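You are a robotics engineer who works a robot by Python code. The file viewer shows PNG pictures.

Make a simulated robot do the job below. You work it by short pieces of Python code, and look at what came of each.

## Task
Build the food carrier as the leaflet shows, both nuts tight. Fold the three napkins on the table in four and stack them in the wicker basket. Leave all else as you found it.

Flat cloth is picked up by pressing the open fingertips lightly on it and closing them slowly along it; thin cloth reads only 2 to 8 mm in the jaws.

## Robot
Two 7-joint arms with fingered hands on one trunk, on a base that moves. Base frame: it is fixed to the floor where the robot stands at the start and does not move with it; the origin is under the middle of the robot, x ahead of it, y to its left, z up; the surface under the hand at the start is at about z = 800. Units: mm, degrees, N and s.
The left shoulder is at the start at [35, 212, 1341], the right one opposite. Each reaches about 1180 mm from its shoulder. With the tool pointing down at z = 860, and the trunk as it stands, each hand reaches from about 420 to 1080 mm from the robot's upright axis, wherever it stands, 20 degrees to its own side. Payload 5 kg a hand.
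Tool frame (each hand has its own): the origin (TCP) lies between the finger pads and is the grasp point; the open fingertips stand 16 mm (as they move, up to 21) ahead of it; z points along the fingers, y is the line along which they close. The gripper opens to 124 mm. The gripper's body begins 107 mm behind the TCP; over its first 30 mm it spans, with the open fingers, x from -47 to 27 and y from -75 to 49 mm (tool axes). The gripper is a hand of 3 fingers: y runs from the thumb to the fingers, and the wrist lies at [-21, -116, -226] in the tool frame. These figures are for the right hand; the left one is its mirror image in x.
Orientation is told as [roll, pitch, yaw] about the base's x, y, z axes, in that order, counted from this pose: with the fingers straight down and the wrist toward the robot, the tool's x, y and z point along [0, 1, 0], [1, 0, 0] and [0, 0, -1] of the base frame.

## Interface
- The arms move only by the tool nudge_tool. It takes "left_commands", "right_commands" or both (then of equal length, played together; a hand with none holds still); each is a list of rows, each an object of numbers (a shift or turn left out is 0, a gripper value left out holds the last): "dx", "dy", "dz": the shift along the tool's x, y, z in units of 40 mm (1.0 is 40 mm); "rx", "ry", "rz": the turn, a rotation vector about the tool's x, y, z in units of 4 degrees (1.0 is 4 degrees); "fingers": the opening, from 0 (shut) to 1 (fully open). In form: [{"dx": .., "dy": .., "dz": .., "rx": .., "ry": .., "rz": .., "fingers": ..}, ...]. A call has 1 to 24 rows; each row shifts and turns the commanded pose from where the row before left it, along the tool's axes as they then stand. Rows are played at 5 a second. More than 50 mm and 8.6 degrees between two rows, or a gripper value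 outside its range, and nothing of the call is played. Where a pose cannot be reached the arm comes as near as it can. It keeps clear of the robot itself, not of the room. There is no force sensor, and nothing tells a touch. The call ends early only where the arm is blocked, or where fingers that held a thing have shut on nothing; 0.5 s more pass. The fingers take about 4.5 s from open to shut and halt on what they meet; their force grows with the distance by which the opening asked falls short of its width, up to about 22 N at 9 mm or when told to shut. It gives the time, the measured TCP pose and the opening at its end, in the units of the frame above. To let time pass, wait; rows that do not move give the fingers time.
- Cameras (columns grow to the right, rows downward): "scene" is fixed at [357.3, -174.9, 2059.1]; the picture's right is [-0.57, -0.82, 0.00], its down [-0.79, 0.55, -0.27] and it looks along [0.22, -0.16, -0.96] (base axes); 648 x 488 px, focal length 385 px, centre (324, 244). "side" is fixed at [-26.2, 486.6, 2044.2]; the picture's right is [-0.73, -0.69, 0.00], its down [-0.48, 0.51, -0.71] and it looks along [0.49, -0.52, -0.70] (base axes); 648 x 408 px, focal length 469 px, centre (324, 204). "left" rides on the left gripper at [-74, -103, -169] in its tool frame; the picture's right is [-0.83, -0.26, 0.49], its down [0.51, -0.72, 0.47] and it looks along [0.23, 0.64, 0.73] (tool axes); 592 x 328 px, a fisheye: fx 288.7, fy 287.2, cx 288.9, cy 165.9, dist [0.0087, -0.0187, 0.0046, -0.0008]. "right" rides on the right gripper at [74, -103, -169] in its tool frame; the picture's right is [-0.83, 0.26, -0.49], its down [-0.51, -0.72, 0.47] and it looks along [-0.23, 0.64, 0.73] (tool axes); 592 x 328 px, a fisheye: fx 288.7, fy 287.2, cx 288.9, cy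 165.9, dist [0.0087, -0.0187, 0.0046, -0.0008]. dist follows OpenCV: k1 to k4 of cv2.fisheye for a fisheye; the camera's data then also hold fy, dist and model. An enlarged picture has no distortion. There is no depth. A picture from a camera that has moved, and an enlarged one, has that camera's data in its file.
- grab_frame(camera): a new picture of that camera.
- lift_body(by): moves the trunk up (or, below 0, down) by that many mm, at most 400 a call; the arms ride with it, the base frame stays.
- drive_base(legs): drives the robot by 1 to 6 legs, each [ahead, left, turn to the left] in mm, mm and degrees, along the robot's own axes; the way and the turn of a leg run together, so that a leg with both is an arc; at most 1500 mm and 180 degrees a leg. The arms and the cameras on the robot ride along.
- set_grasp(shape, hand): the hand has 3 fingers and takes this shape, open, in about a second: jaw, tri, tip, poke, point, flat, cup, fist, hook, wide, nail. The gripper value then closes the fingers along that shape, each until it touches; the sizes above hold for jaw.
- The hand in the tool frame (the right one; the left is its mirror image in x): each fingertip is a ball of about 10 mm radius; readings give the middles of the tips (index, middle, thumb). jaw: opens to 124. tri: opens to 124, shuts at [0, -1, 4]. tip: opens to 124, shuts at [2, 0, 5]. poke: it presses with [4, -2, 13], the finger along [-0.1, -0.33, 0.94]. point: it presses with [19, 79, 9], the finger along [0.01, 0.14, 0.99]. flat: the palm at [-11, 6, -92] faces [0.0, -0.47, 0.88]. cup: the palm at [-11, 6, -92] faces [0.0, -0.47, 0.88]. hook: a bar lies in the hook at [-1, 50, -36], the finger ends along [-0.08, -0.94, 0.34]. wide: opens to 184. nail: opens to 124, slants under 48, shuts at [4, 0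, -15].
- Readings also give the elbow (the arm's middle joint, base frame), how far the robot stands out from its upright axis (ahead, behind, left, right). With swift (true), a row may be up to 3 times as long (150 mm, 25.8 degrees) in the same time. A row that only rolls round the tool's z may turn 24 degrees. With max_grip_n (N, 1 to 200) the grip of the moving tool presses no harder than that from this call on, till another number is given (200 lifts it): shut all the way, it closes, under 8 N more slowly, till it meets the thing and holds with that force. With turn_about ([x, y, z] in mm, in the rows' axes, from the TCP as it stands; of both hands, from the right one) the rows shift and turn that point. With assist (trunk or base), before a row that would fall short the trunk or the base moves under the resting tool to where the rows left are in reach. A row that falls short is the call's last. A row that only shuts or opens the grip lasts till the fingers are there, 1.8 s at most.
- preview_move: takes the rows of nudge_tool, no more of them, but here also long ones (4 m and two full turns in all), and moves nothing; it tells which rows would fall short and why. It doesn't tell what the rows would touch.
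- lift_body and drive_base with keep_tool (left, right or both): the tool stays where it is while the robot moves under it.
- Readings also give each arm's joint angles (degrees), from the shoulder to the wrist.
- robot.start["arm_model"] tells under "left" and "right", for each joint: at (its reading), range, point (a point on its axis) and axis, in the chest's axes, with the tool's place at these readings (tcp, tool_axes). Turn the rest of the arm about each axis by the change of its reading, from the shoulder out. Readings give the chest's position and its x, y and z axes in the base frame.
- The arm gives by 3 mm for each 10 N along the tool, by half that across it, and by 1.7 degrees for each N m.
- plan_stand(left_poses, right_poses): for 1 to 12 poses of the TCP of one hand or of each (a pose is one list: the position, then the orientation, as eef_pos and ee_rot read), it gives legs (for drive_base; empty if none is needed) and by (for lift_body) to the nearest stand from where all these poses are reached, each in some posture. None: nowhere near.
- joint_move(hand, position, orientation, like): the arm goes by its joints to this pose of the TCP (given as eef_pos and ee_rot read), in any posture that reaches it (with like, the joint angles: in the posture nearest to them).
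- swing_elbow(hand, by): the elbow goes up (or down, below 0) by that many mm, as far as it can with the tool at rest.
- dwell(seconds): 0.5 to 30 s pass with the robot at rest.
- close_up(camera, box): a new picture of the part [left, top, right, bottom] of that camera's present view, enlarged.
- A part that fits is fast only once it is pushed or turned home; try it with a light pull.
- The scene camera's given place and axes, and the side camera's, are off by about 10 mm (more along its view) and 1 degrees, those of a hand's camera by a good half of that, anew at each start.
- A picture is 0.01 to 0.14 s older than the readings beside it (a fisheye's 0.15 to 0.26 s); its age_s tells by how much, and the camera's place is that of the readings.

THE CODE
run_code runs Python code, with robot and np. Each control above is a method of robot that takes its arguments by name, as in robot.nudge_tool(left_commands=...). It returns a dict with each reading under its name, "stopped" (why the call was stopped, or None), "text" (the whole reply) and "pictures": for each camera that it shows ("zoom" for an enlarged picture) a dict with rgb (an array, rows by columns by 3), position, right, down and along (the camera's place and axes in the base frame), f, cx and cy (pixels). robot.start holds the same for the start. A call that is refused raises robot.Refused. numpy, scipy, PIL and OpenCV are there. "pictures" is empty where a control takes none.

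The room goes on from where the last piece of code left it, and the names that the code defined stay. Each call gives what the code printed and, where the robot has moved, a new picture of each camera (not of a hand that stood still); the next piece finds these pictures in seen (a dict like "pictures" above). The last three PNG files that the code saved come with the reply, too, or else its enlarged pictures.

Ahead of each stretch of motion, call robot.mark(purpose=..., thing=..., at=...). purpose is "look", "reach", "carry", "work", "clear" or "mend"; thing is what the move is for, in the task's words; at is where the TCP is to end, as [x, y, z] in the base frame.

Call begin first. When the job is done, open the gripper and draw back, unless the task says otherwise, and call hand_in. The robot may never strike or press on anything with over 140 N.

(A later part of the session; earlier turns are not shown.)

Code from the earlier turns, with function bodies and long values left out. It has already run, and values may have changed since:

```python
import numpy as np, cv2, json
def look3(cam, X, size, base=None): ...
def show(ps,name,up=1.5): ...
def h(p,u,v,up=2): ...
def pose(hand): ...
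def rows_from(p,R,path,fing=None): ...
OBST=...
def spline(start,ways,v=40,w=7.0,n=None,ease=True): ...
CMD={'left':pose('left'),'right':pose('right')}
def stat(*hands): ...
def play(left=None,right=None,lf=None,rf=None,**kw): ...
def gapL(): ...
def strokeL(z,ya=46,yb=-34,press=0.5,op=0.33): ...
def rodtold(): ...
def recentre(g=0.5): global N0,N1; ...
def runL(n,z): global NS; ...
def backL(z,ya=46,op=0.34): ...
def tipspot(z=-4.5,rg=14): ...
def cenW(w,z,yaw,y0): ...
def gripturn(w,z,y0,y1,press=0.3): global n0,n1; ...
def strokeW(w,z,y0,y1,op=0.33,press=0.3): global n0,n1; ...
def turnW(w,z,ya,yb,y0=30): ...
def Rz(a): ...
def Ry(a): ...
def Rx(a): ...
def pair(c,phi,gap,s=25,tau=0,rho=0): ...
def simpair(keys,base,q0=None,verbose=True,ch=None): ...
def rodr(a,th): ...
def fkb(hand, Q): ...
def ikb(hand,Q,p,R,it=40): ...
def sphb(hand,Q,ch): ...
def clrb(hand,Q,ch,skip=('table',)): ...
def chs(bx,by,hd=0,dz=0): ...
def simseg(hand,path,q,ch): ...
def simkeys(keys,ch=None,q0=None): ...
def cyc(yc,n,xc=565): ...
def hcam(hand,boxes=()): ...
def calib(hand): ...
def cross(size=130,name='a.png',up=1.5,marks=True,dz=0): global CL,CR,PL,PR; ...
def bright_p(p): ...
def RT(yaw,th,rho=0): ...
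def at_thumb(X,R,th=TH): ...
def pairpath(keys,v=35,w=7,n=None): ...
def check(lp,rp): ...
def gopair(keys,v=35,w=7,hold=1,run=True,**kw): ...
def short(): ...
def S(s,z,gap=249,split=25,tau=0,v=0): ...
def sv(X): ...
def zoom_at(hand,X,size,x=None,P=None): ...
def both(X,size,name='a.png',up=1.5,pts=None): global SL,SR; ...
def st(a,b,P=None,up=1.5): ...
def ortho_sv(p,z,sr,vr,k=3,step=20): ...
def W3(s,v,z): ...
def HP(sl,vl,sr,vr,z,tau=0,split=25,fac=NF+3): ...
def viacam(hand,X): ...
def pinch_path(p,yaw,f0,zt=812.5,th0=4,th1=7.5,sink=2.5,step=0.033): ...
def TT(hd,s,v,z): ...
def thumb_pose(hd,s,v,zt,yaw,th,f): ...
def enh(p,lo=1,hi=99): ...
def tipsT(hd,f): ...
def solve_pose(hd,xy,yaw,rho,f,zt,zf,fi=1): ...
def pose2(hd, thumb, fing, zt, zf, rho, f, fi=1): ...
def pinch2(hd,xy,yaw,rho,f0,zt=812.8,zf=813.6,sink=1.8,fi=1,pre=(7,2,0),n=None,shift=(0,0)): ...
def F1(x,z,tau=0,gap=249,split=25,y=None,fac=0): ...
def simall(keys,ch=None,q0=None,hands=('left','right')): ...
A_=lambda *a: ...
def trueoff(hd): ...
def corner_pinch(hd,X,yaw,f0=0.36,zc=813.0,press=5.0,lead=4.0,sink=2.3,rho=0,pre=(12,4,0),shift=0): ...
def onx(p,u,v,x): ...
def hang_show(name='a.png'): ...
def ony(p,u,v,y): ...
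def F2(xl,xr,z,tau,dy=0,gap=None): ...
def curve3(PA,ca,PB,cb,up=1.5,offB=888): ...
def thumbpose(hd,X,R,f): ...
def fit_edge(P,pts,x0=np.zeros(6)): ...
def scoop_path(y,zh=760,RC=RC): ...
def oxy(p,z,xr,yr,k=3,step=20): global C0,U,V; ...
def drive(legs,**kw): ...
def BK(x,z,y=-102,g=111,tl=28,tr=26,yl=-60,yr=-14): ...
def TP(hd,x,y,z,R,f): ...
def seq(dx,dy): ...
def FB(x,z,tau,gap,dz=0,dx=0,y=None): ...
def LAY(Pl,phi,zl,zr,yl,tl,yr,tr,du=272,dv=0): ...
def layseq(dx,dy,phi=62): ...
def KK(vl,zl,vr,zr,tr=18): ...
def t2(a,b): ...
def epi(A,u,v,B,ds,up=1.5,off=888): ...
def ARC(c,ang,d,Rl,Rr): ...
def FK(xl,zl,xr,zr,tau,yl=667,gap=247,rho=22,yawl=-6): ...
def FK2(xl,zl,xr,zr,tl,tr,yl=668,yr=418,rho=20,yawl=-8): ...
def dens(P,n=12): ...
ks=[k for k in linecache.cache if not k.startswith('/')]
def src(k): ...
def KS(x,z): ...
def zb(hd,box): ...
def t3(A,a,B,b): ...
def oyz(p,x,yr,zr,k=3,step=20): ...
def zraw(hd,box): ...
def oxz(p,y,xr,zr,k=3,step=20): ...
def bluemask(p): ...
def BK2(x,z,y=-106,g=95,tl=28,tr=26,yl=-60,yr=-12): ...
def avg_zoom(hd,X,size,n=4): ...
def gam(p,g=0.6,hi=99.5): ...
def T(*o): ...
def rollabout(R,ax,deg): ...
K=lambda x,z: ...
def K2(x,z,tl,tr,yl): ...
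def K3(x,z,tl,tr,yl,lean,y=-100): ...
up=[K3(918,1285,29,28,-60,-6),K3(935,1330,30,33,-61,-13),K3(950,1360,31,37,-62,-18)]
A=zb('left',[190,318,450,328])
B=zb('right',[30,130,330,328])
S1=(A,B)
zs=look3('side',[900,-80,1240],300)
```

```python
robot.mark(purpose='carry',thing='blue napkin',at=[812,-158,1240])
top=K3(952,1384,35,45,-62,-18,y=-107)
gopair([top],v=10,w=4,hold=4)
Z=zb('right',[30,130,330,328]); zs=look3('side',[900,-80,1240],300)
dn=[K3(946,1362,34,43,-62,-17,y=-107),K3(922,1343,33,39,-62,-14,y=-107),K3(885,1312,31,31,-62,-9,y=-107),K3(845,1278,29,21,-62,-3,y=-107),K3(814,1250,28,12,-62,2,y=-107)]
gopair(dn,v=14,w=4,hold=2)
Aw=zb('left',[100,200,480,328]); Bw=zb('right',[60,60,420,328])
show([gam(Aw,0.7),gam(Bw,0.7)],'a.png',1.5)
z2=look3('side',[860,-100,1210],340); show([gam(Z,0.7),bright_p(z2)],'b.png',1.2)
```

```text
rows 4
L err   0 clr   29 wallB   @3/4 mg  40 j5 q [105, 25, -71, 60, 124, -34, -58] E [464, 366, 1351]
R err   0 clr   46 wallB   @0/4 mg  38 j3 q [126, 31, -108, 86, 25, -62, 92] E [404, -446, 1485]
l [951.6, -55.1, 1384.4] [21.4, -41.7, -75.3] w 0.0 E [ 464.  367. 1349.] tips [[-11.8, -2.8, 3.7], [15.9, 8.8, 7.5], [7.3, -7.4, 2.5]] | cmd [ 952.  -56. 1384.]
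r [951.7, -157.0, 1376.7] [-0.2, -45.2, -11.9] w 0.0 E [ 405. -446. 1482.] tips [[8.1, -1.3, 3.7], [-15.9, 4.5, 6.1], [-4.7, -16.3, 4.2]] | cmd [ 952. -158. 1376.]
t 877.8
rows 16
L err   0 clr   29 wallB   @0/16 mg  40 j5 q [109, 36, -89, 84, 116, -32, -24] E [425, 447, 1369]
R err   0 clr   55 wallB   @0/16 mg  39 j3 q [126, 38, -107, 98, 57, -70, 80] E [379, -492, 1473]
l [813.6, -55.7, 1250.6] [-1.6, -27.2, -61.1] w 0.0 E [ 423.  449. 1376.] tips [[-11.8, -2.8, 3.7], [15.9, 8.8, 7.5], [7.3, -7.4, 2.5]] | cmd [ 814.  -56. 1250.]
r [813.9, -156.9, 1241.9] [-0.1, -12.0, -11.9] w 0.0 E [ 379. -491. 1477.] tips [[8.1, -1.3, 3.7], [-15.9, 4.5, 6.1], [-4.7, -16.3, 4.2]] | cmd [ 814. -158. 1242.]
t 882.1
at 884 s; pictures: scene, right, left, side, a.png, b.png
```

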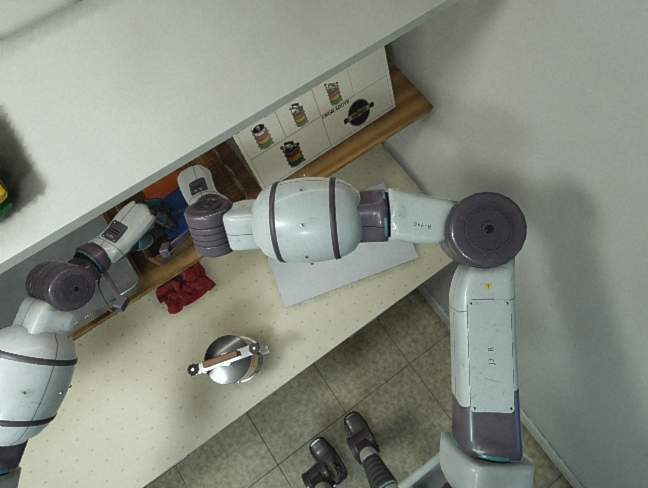

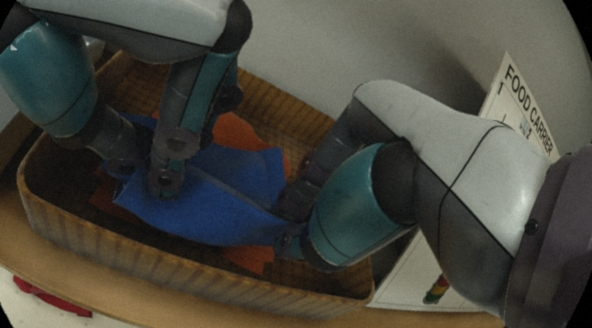

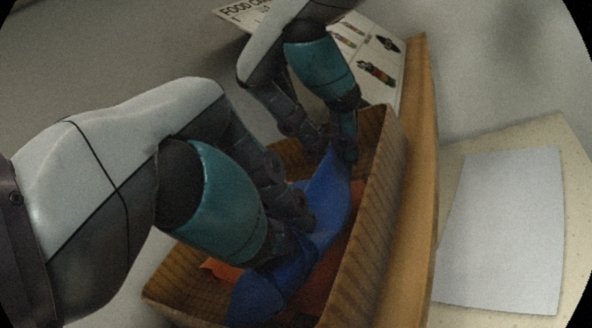

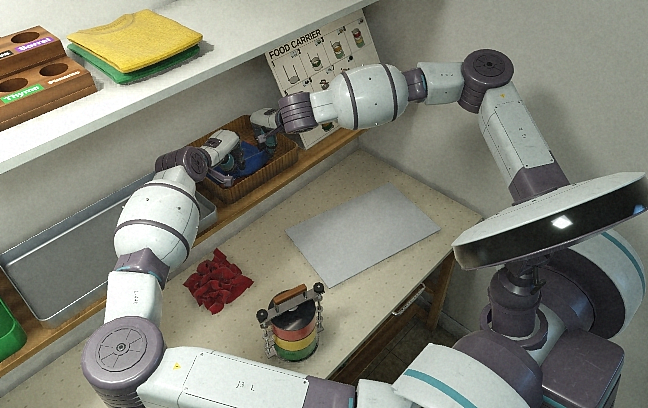

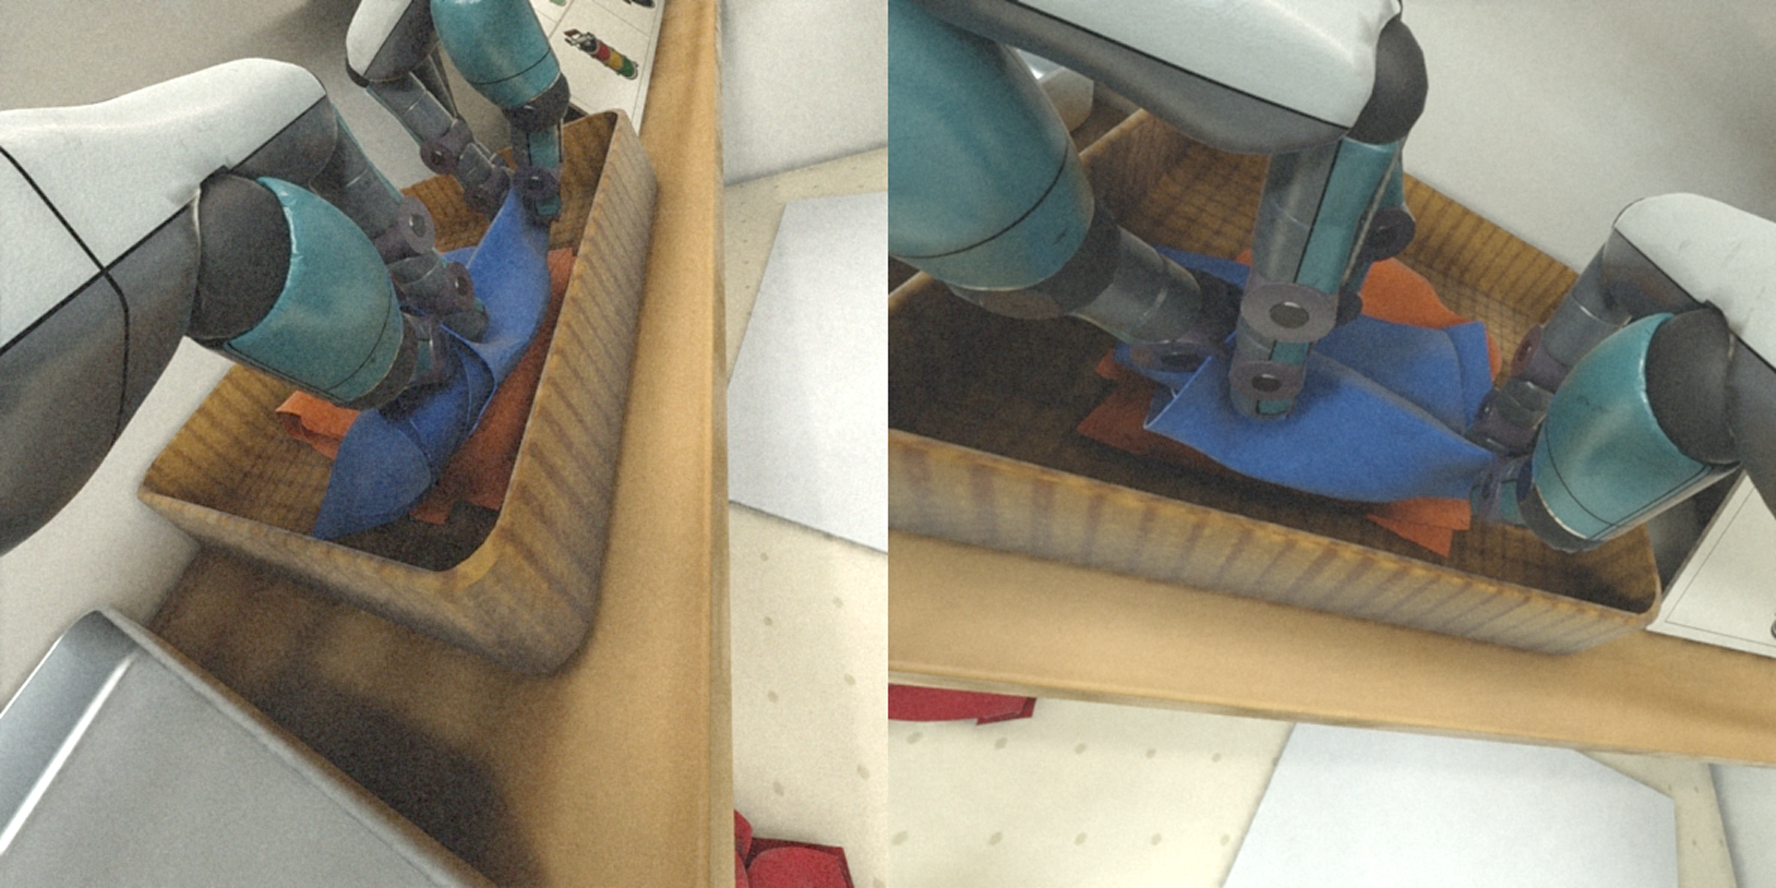

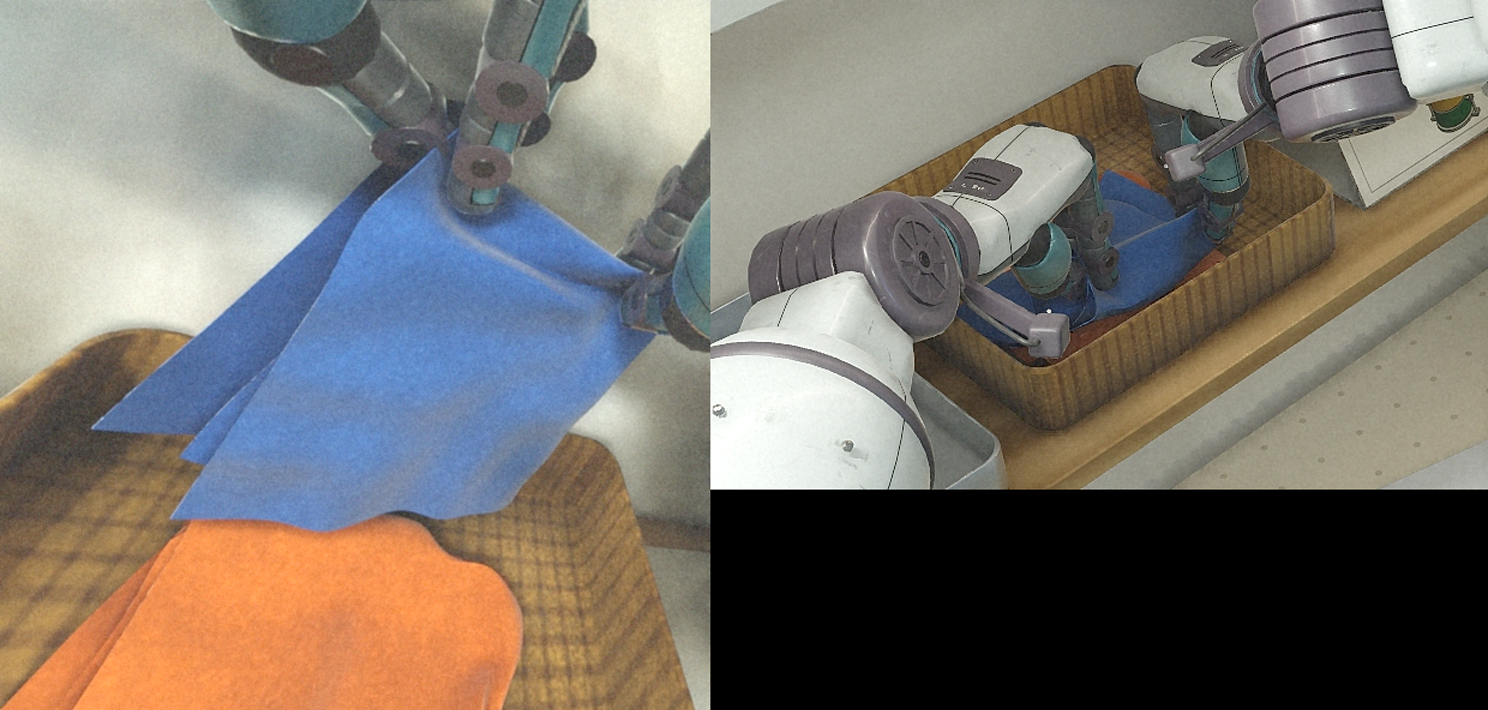

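```python
z=look3('scene',[850,-90,1205],300); show([gam(z,0.7),gam(z2,0.7)],'a.png',1.4)
A=zb('left',[170,230,370,328]); B=zb('right',[70,70,330,300]); show([gam(A,0.7),gam(B,0.7)],'b.png',1.5)
```

```text
at 884 s; pictures: a.png, b.png
```

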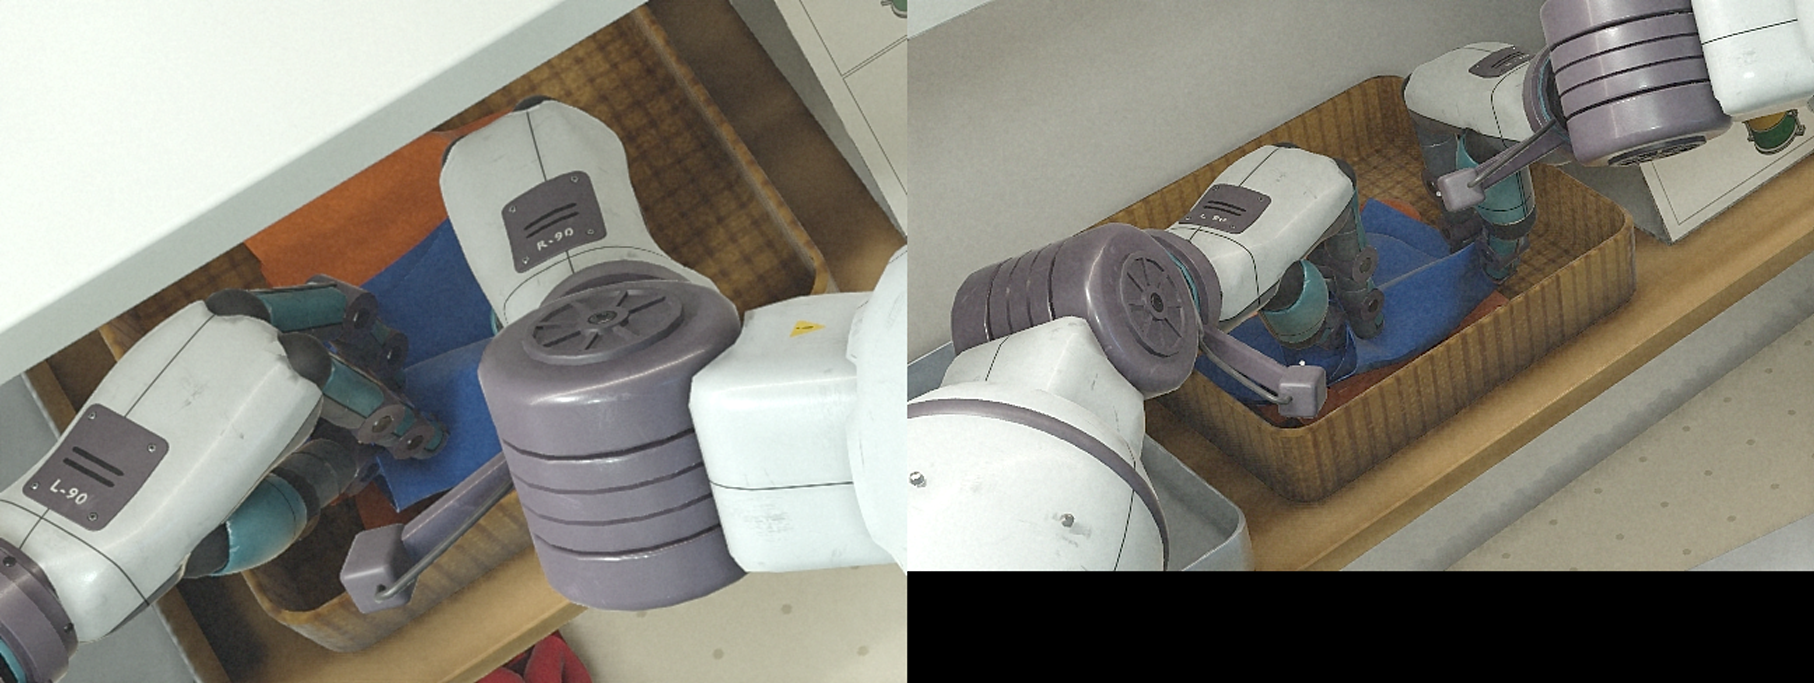

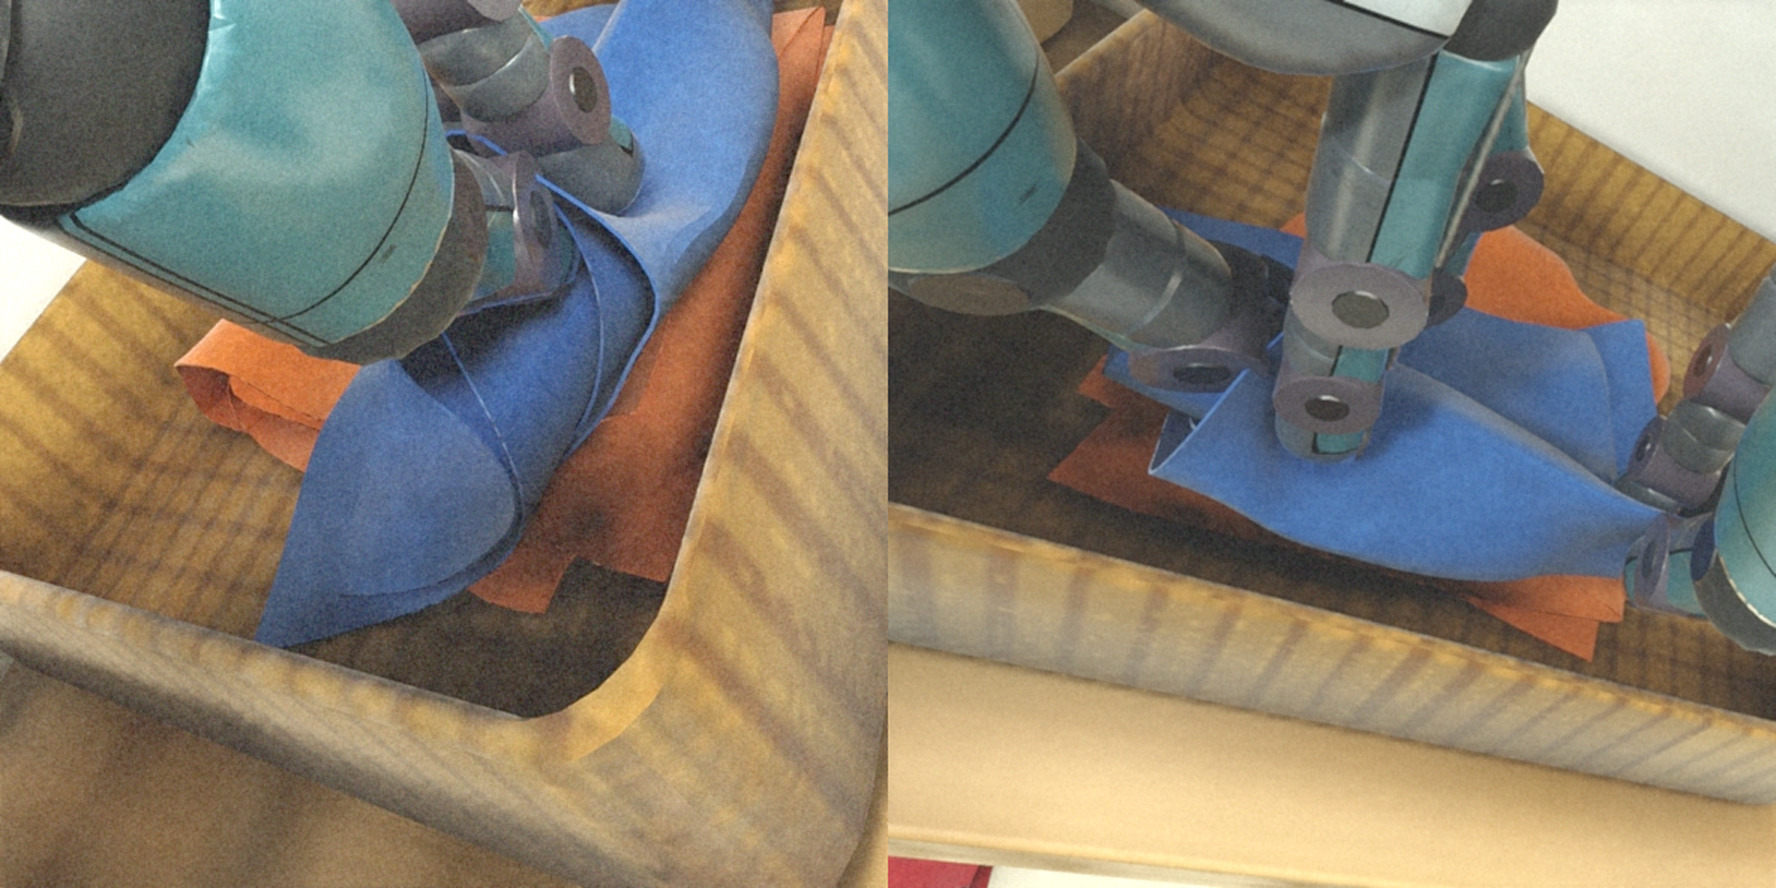

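```python
KO=lambda x,z,tr:K3(x,z,28,tr,-62,0,y=-107)
o3=((A_(625,-58,1305),RT(-66,36)),(A_(622,-156,1325),RT(6,18,-6)))
o4=((A_(620,-68,1275),RT(-70,42)),(A_(620,-156,1325),RT(16,14,-14)))
keys=[KO(822,1300,20),KO(815,1345,26),KO(750,1352,26),KO(665,1335,24),o3,o4]
simall([('k%d'%i,k) for i,k in enumerate(keys)])
lp,rp=pairpath(keys,v=20,w=5); print([round(np.linalg.norm(a[0]-b[0])) for a,b in zip(lp,rp)], check(lp,rp))
# planned outside grip of the left hand, for reach and self-clearance
for Lg in(RT(-12,24,-28),RT(-25,24,-22)):
    sav=dict(CMD); print(robot.preview_move(left_commands=rows_from(*CMD['left'],[o4[0],(A_(620,-75,1265),Lg)]),right_commands=rows_from(*CMD['right'],[o4[1],o4[1]]))['text'][:300])
```

```text
l k0      err   0 clr   82 upshelf @1/2 mg  45 j5 q [113, 35, -90, 82, 118, -33, -25] E [425, 442, 1397]
l k1      err   0 clr   42 upshelf @1/2 mg  45 j5 q [116, 35, -89, 82, 119, -36, -23] E [421, 442, 1420]
l k2      err   0 clr   35 upshelf @2/3 mg  46 j5 q [121, 40, -93, 94, 114, -32, -13] E [392, 478, 1443]
l k3      err   0 clr   39 upshelf @0/4 mg  34 j4 q [127, 46, -100, 109, 104, -25, 2] E [355, 515, 1467]
l k4      err   0 clr  116 upshelf @0/2 mg  27 j4 q [121, 51, -99, 116, 102, -15, -1] E [338, 545, 1426]
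l k5      err   0 clr  147 basket  @1/2 mg  27 j4 q [108, 52, -90, 116, 112, -13, -20] E [344, 549, 1354]
r k0      err   0 clr   73 leaf2   @0/2 mg  39 j3 q [129, 38, -107, 100, 51, -70, 83] E [370, -494, 1493]
r k1      err   0 clr   60 upshelf @1/2 mg  38 j1 q [132, 39, -107, 103, 47, -72, 85] E [359, -500, 1508]
r k2      err   0 clr   68 upshelf @0/3 mg  31 j4 q [135, 42, -106, 113, 48, -77, 88] E [334, -525, 1516]
r k3      err   0 clr  106 upshelf @0/4 mg  19 j4 q [137, 46, -106, 125, 50, -83, 93] E [308, -550, 1516]
r k4      err   0 clr  128 upshelf @0/4 mg  15 j4 q [139, 52, -105, 128, 59, -73, 75] E [273, -582, 1512]
r k5      err   0 clr  136 upshelf @2/3 mg  16 j4 q [140, 51, -106, 126, 63, -71, 62] E [274, -576, 1522]
L err   0 clr   35 upshelf @8/20 mg  27 j4 q [108, 52, -90, 116, 112, -13, -20] E [344, 549, 1354]
R err   0 clr   58 upshelf @4/20 mg  15 j4 q [140, 51, -106, 126, 63, -71, 62] E [274, -576, 1522]
[102, 102, 102, 102, 102, 102, 102, 102, 102, 102, 102, 103, 102, 102, 101, 100, 100, 100, 100, 101] True
every row is in reach
left fingertips at the last pose, as now bent (base frame): [[613.0, -85.0, 1267.0], [635.0, -66.0, 1256.0], [616.0, -68.0, 1256.0]]
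right fingertips at the last pose, as now bent (base frame): [[618.0, -149.0, 1320.0], [630.0, -170.0, 1324.0], [606.0, -165.0, 1318.0]]
every row is in reach
left fingertips at the last pose, as now bent (base frame): [[611.0, -84.0, 1265.0], [637.0, -69.0, 1257.0], [617.0, -67.0, 1257.0]]
right fingertips at the last pose, as now bent (base frame): [[618.0, -149.0, 1320.0], [630.0, -170.0, 1324.0], [606.0, -165.0, 1318.0]]
at 884 s; pictures: scene, side
```

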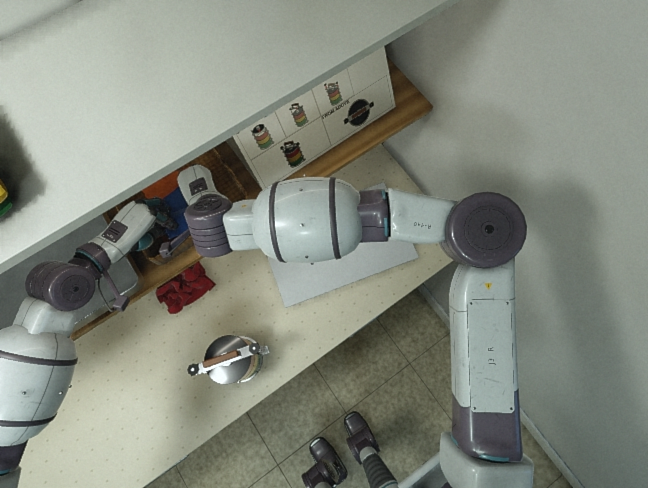

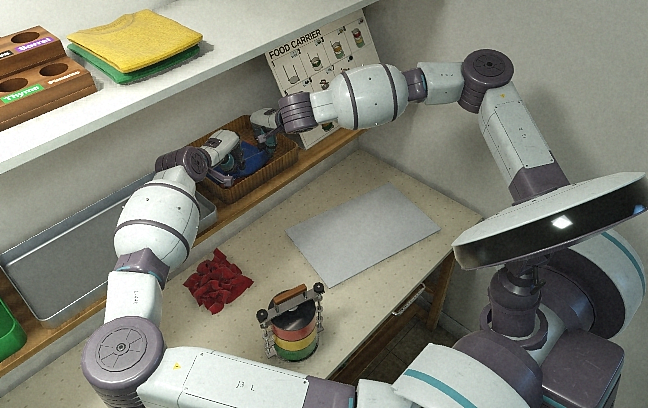

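```python
robot.mark(purpose='mend',thing='blue napkin: take the hem end from outside',at=[620,-156,1325])
gopair(keys,v=22,w=5,hold=1)
l0=CMD['left']; l1=(l0[0]+[-3,14,-8],l0[1]); l2=(l0[0]+[-8,55,-8],RT(-62,40)); l3=(A_(612,-12,1322),RT(-22,26,-24))
lp=[l0]*4+spline(l0,[l1,l2,l3],v=14,w=6)
if check(lp,None):
    r=play(left=lp+[l3]*3,lf=[0.3]+[None]*7+[0.6]); short(); print(r['stopped'])
    A=zb('left',[190,120,520,328]); B=zb('right',[30,130,330,328]); show([gam(A,0.7),gam(B,0.7)],'a.png',1.5); S1=(A,B)
    zs=look3('side',[620,-110,1230],330); zc_=look3('scene',[620,-110,1250],260); show([bright_p(zc_),bright_p(zs)],'b.png',1.3)
```

```text
rows 19
L err   0 clr   35 upshelf @7/19 mg  27 j4 q [108, 52, -90, 116, 112, -13, -20] E [344, 549, 1354]
R err   0 clr   58 upshelf @4/19 mg  15 j4 q [140, 51, -106, 126, 63, -71, 62] E [274, -576, 1522]
l [618.6, -69.1, 1277.7] [0.0, -42.4, -70.0] w 0.0 E [ 344.  549. 1351.] tips [[-12.1, -2.2, 3.2], [15.9, 8.8, 7.5], [7.3, -7.4, 2.5]] | cmd [ 620.  -68. 1275.]
r [619.7, -154.9, 1321.8] [-14.4, -14.1, 15.8] w 0.0 E [ 277. -574. 1519.] tips [[7.7, 0.2, 4.4], [-16.3, 4.6, 5.5], [-3.9, -17.5, 3.6]] | cmd [ 620. -156. 1325.]
t 888.4
L err   0 clr  145 tray    @5/16 mg  17 j4 q [111, 55, -81, 127, 58, -44, 70] E [319, 570, 1376]
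l [611.4, -10.4, 1322.0] [-24.0, -26.3, -21.8] w 73.4 E [ 318.  571. 1373.] tips [[-9.2, 47.2, 4.2], [16.3, 47.1, 5.0], [-0.3, -48.3, 4.1]] | cmd [ 612.  -12. 1322.]
r [620.0, -154.9, 1324.3] [-14.2, -14.1, 16.0] w 0.0 E [ 275. -575. 1523.] tips [[7.7, -0.2, 2.5], [-16.3, 4.6, 5.5], [-3.9, -17.5, 3.6]] | cmd [ 620. -156. 1325.]
t 893.9
None
at 894 s; pictures: scene, right, left, side, a.png, b.png
```

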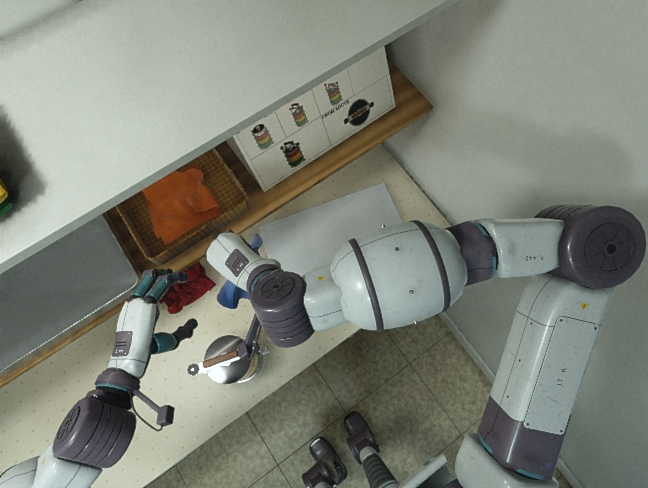

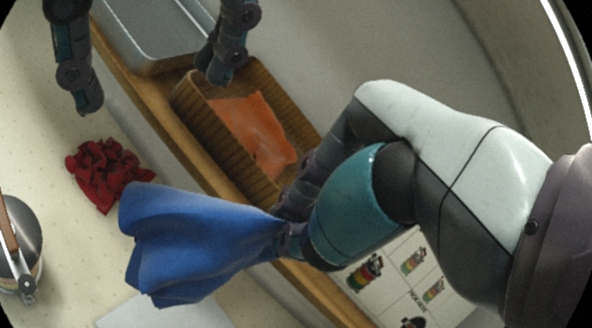

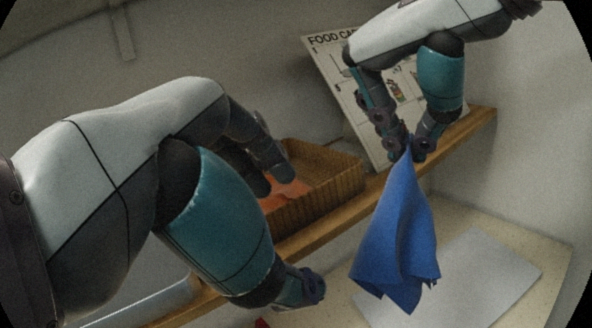

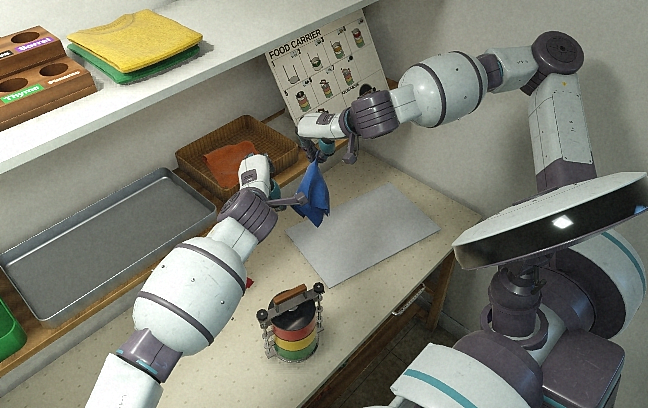

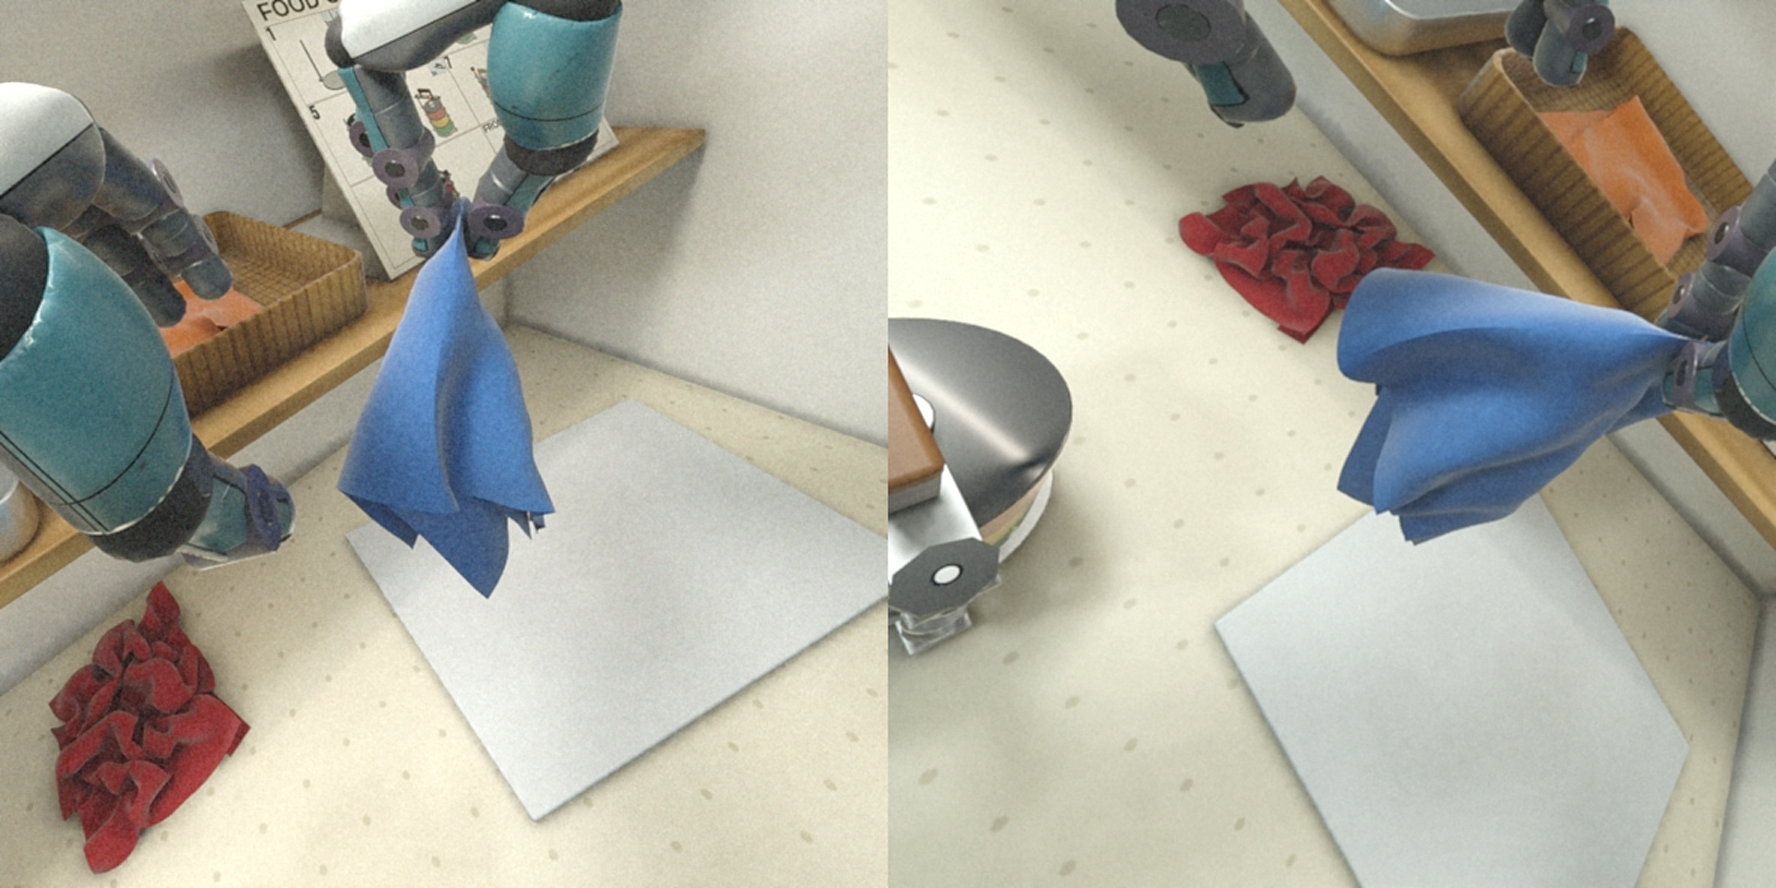

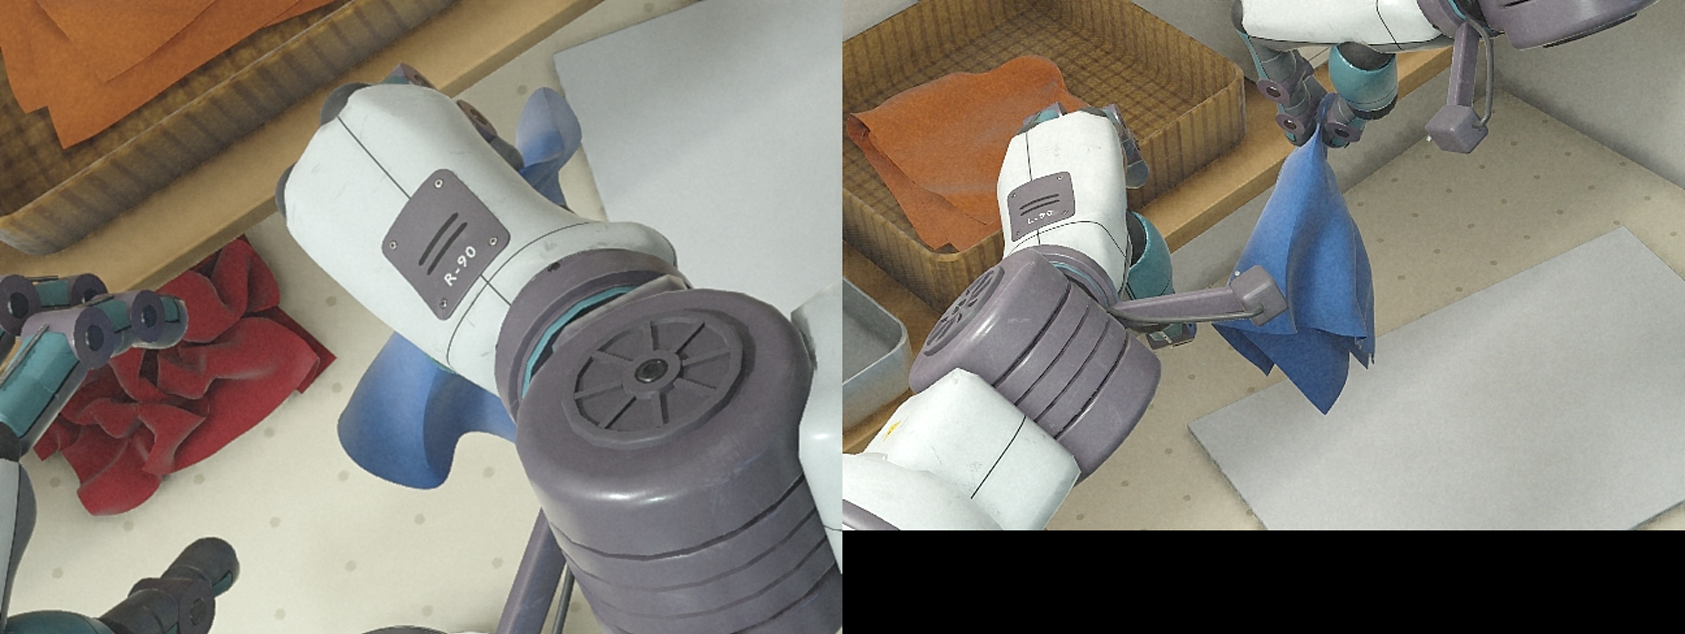

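```python
A=zb('left',[335,215,455,328]); zs=look3('side',[610,-120,1190],170)
show([gam(A,0.6),gam(zs,0.6)],'a.png',1.5); S2=(A,zs)
B=zb('right',[100,170,240,318]); show([gam(B,0.6)],'b.png',1.5)
```

```text
at 894 s; pictures: a.png, b.png
```

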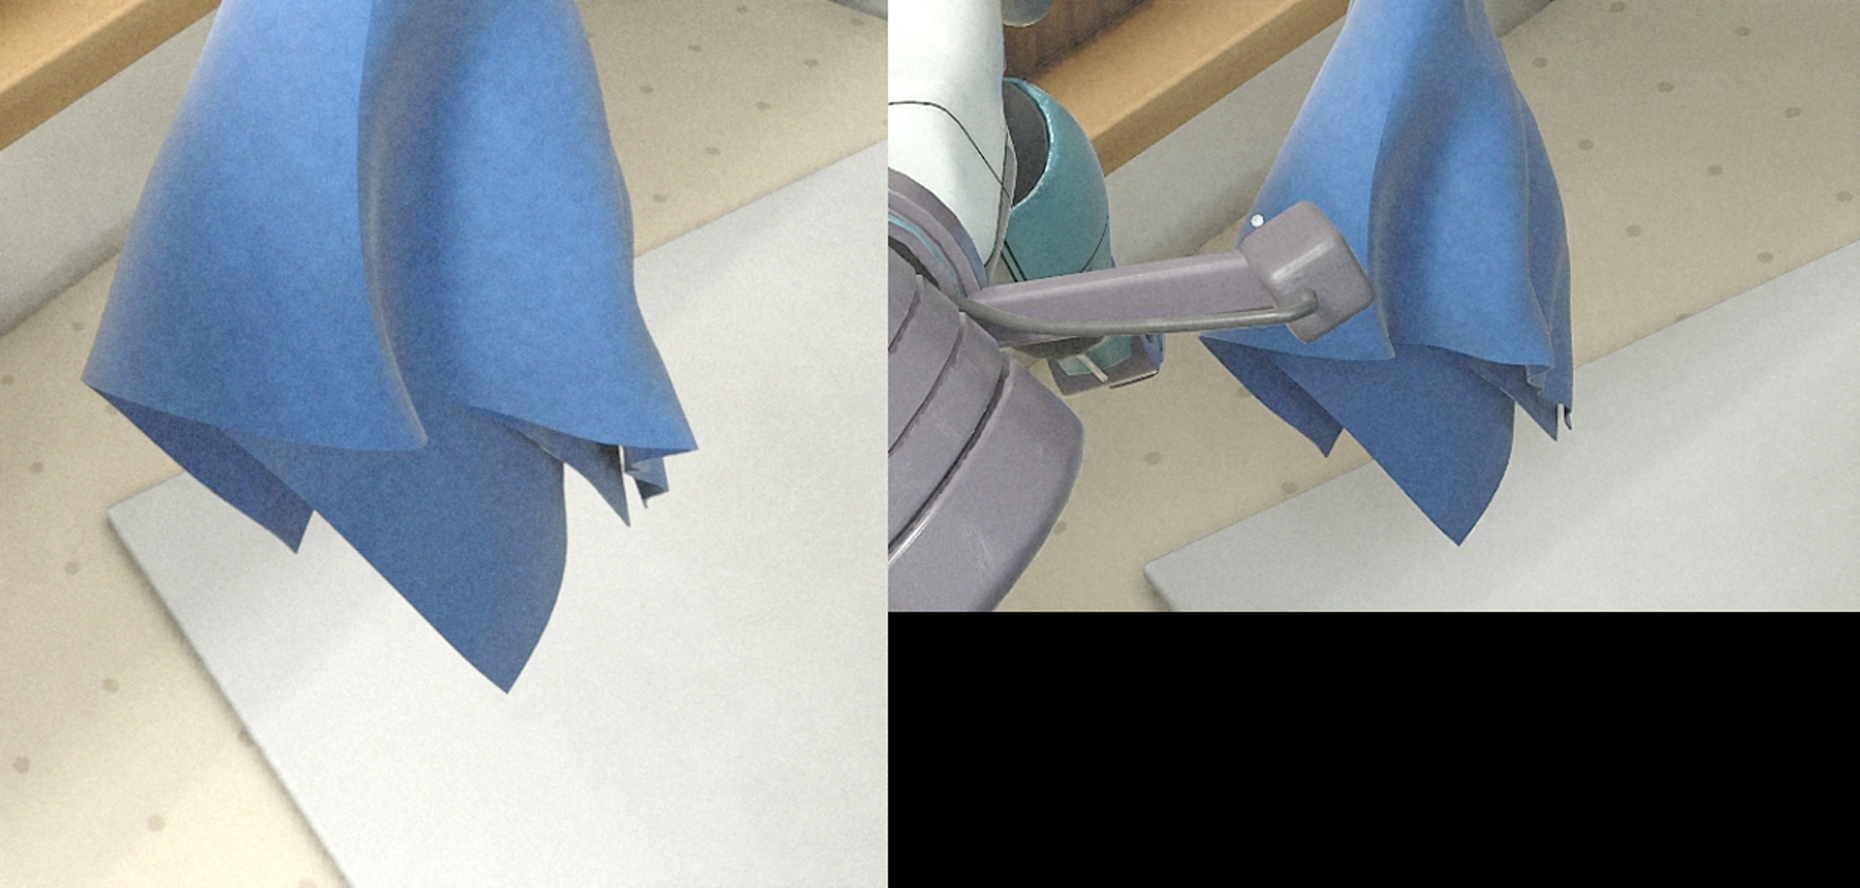

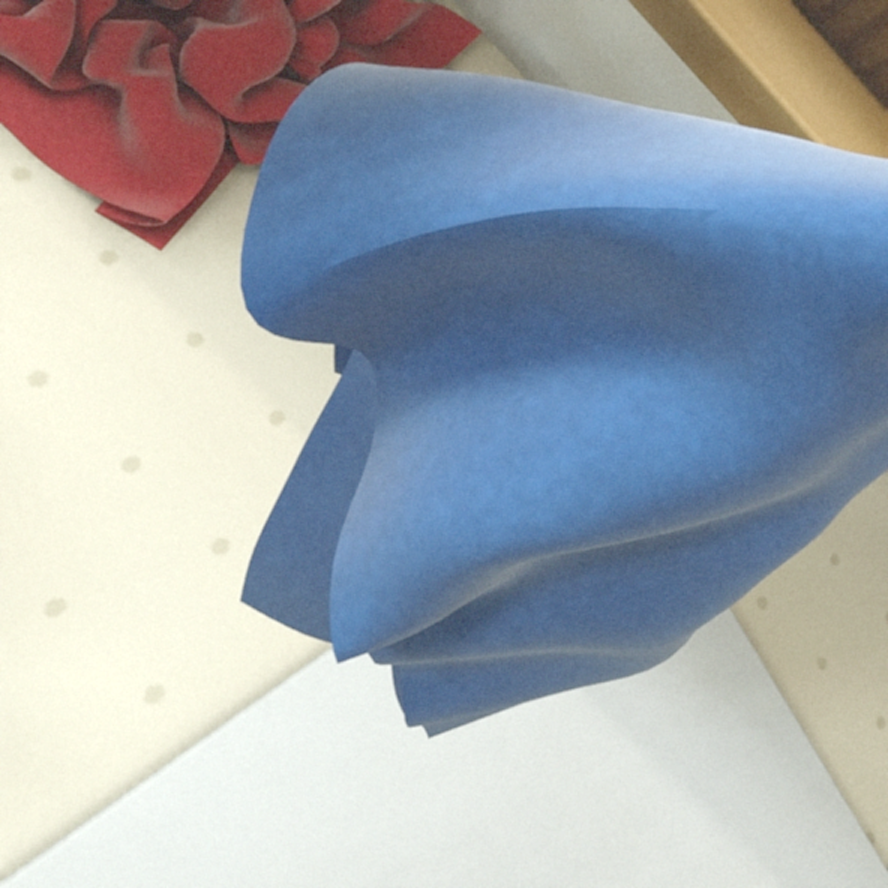

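```python
gp=pose('right')[0]+A_(-6,0,-10)
def TT3(a,s=None,b=None):
    o=[h(A,*a,1.5)]
    if s: o.append(h(zs,s[0]-888,s[1],1.5))
    if b: o.append(h(B,*b,1.5))
    return T(*o)
P1=TT3((296,552),(1327,457),(335,372)); P2=TT3((83,381),(1200,337),(345,65)); P3=TT3((427,443),(1394,357),(262,325))
P4=TT3((450,403),None,(365,360)); P5=TT3((697,449),(1552,365),(338,660)); P6=TT3((645,507),(1570,430),(430,737)); P7=TT3((629,525),(1556,440)); P8=TT3((507,692),(1458,546),(242,600))
Pm=TT3((270,436),None,(258,180))
P=[P1,P2,Pm,P3,P4,P5,P6]; print([round(np.linalg.norm(P[i+1]-P[i])) for i in range(6)])
```

```text
[ 598.9  -92.4 1160.2] [6.2, 2.6, 5.1] d from grip 167
[ 601.6  -52.5 1232.7] [4.5, 3.3, 1.4] d from grip 132
[ 556.5  -78.7 1237.9] [5.6, 2.9, 3.8] d from grip 122
[ 561.5  -92.3 1235.3] [6.5, 6.5] d from grip 114
[ 541.9 -123.4 1213.1] [6.2, 3.1, 4.9] d from grip 128
[ 570.1 -160.1 1141.6] [6.5, 2.7, 6.4] d from grip 178
[ 551.7 -133.1 1170.1] [1.7, 1.7] d from grip 159
[ 571.8 -115.8 1125.9] [6.9, 2.6, 6.3] d from grip 197
[ 567.5  -62.3 1243.9] [3.7, 3.7] d from grip 125
[83, 37, 21, 15, 43, 85]
at 894 s; pictures: none, as the robot has not moved
```

```python
print(len(ks))
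stat()
```

```text
338
left [611.4, -10.4, 1322.0] [-24.0, -26.3, -21.8] w 73.4 E [318.0, 570.8, 1372.9] q [110.1, 55.5, -80.7, 127.0, 57.1, -44.0, 70.6] tips [[-9.2, 47.2, 4.2], [16.3, 47.1, 5.0], [-0.3, -48.3, 4.1]] | cmd [ 612.  -12. 1322.] [-24. -26. -22.]
right [620.0, -154.9, 1324.3] [-14.2, -14.1, 16.0] w 0.0 E [275.1, -574.9, 1523.0] q [140.2, 50.7, -106.0, 126.5, 62.6, -71.6, 62.2] tips [[7.7, -0.2, 2.5], [-16.3, 4.6, 5.5], [-3.9, -17.5, 3.6]] | cmd [ 620. -156. 1325.] [-14. -14.  16.]
t 893.9 chest [-10.0, -9.1, 1347.0] base [-27.7, -8.1, -0.9]
at 894 s; pictures: none, as the robot has not moved
```

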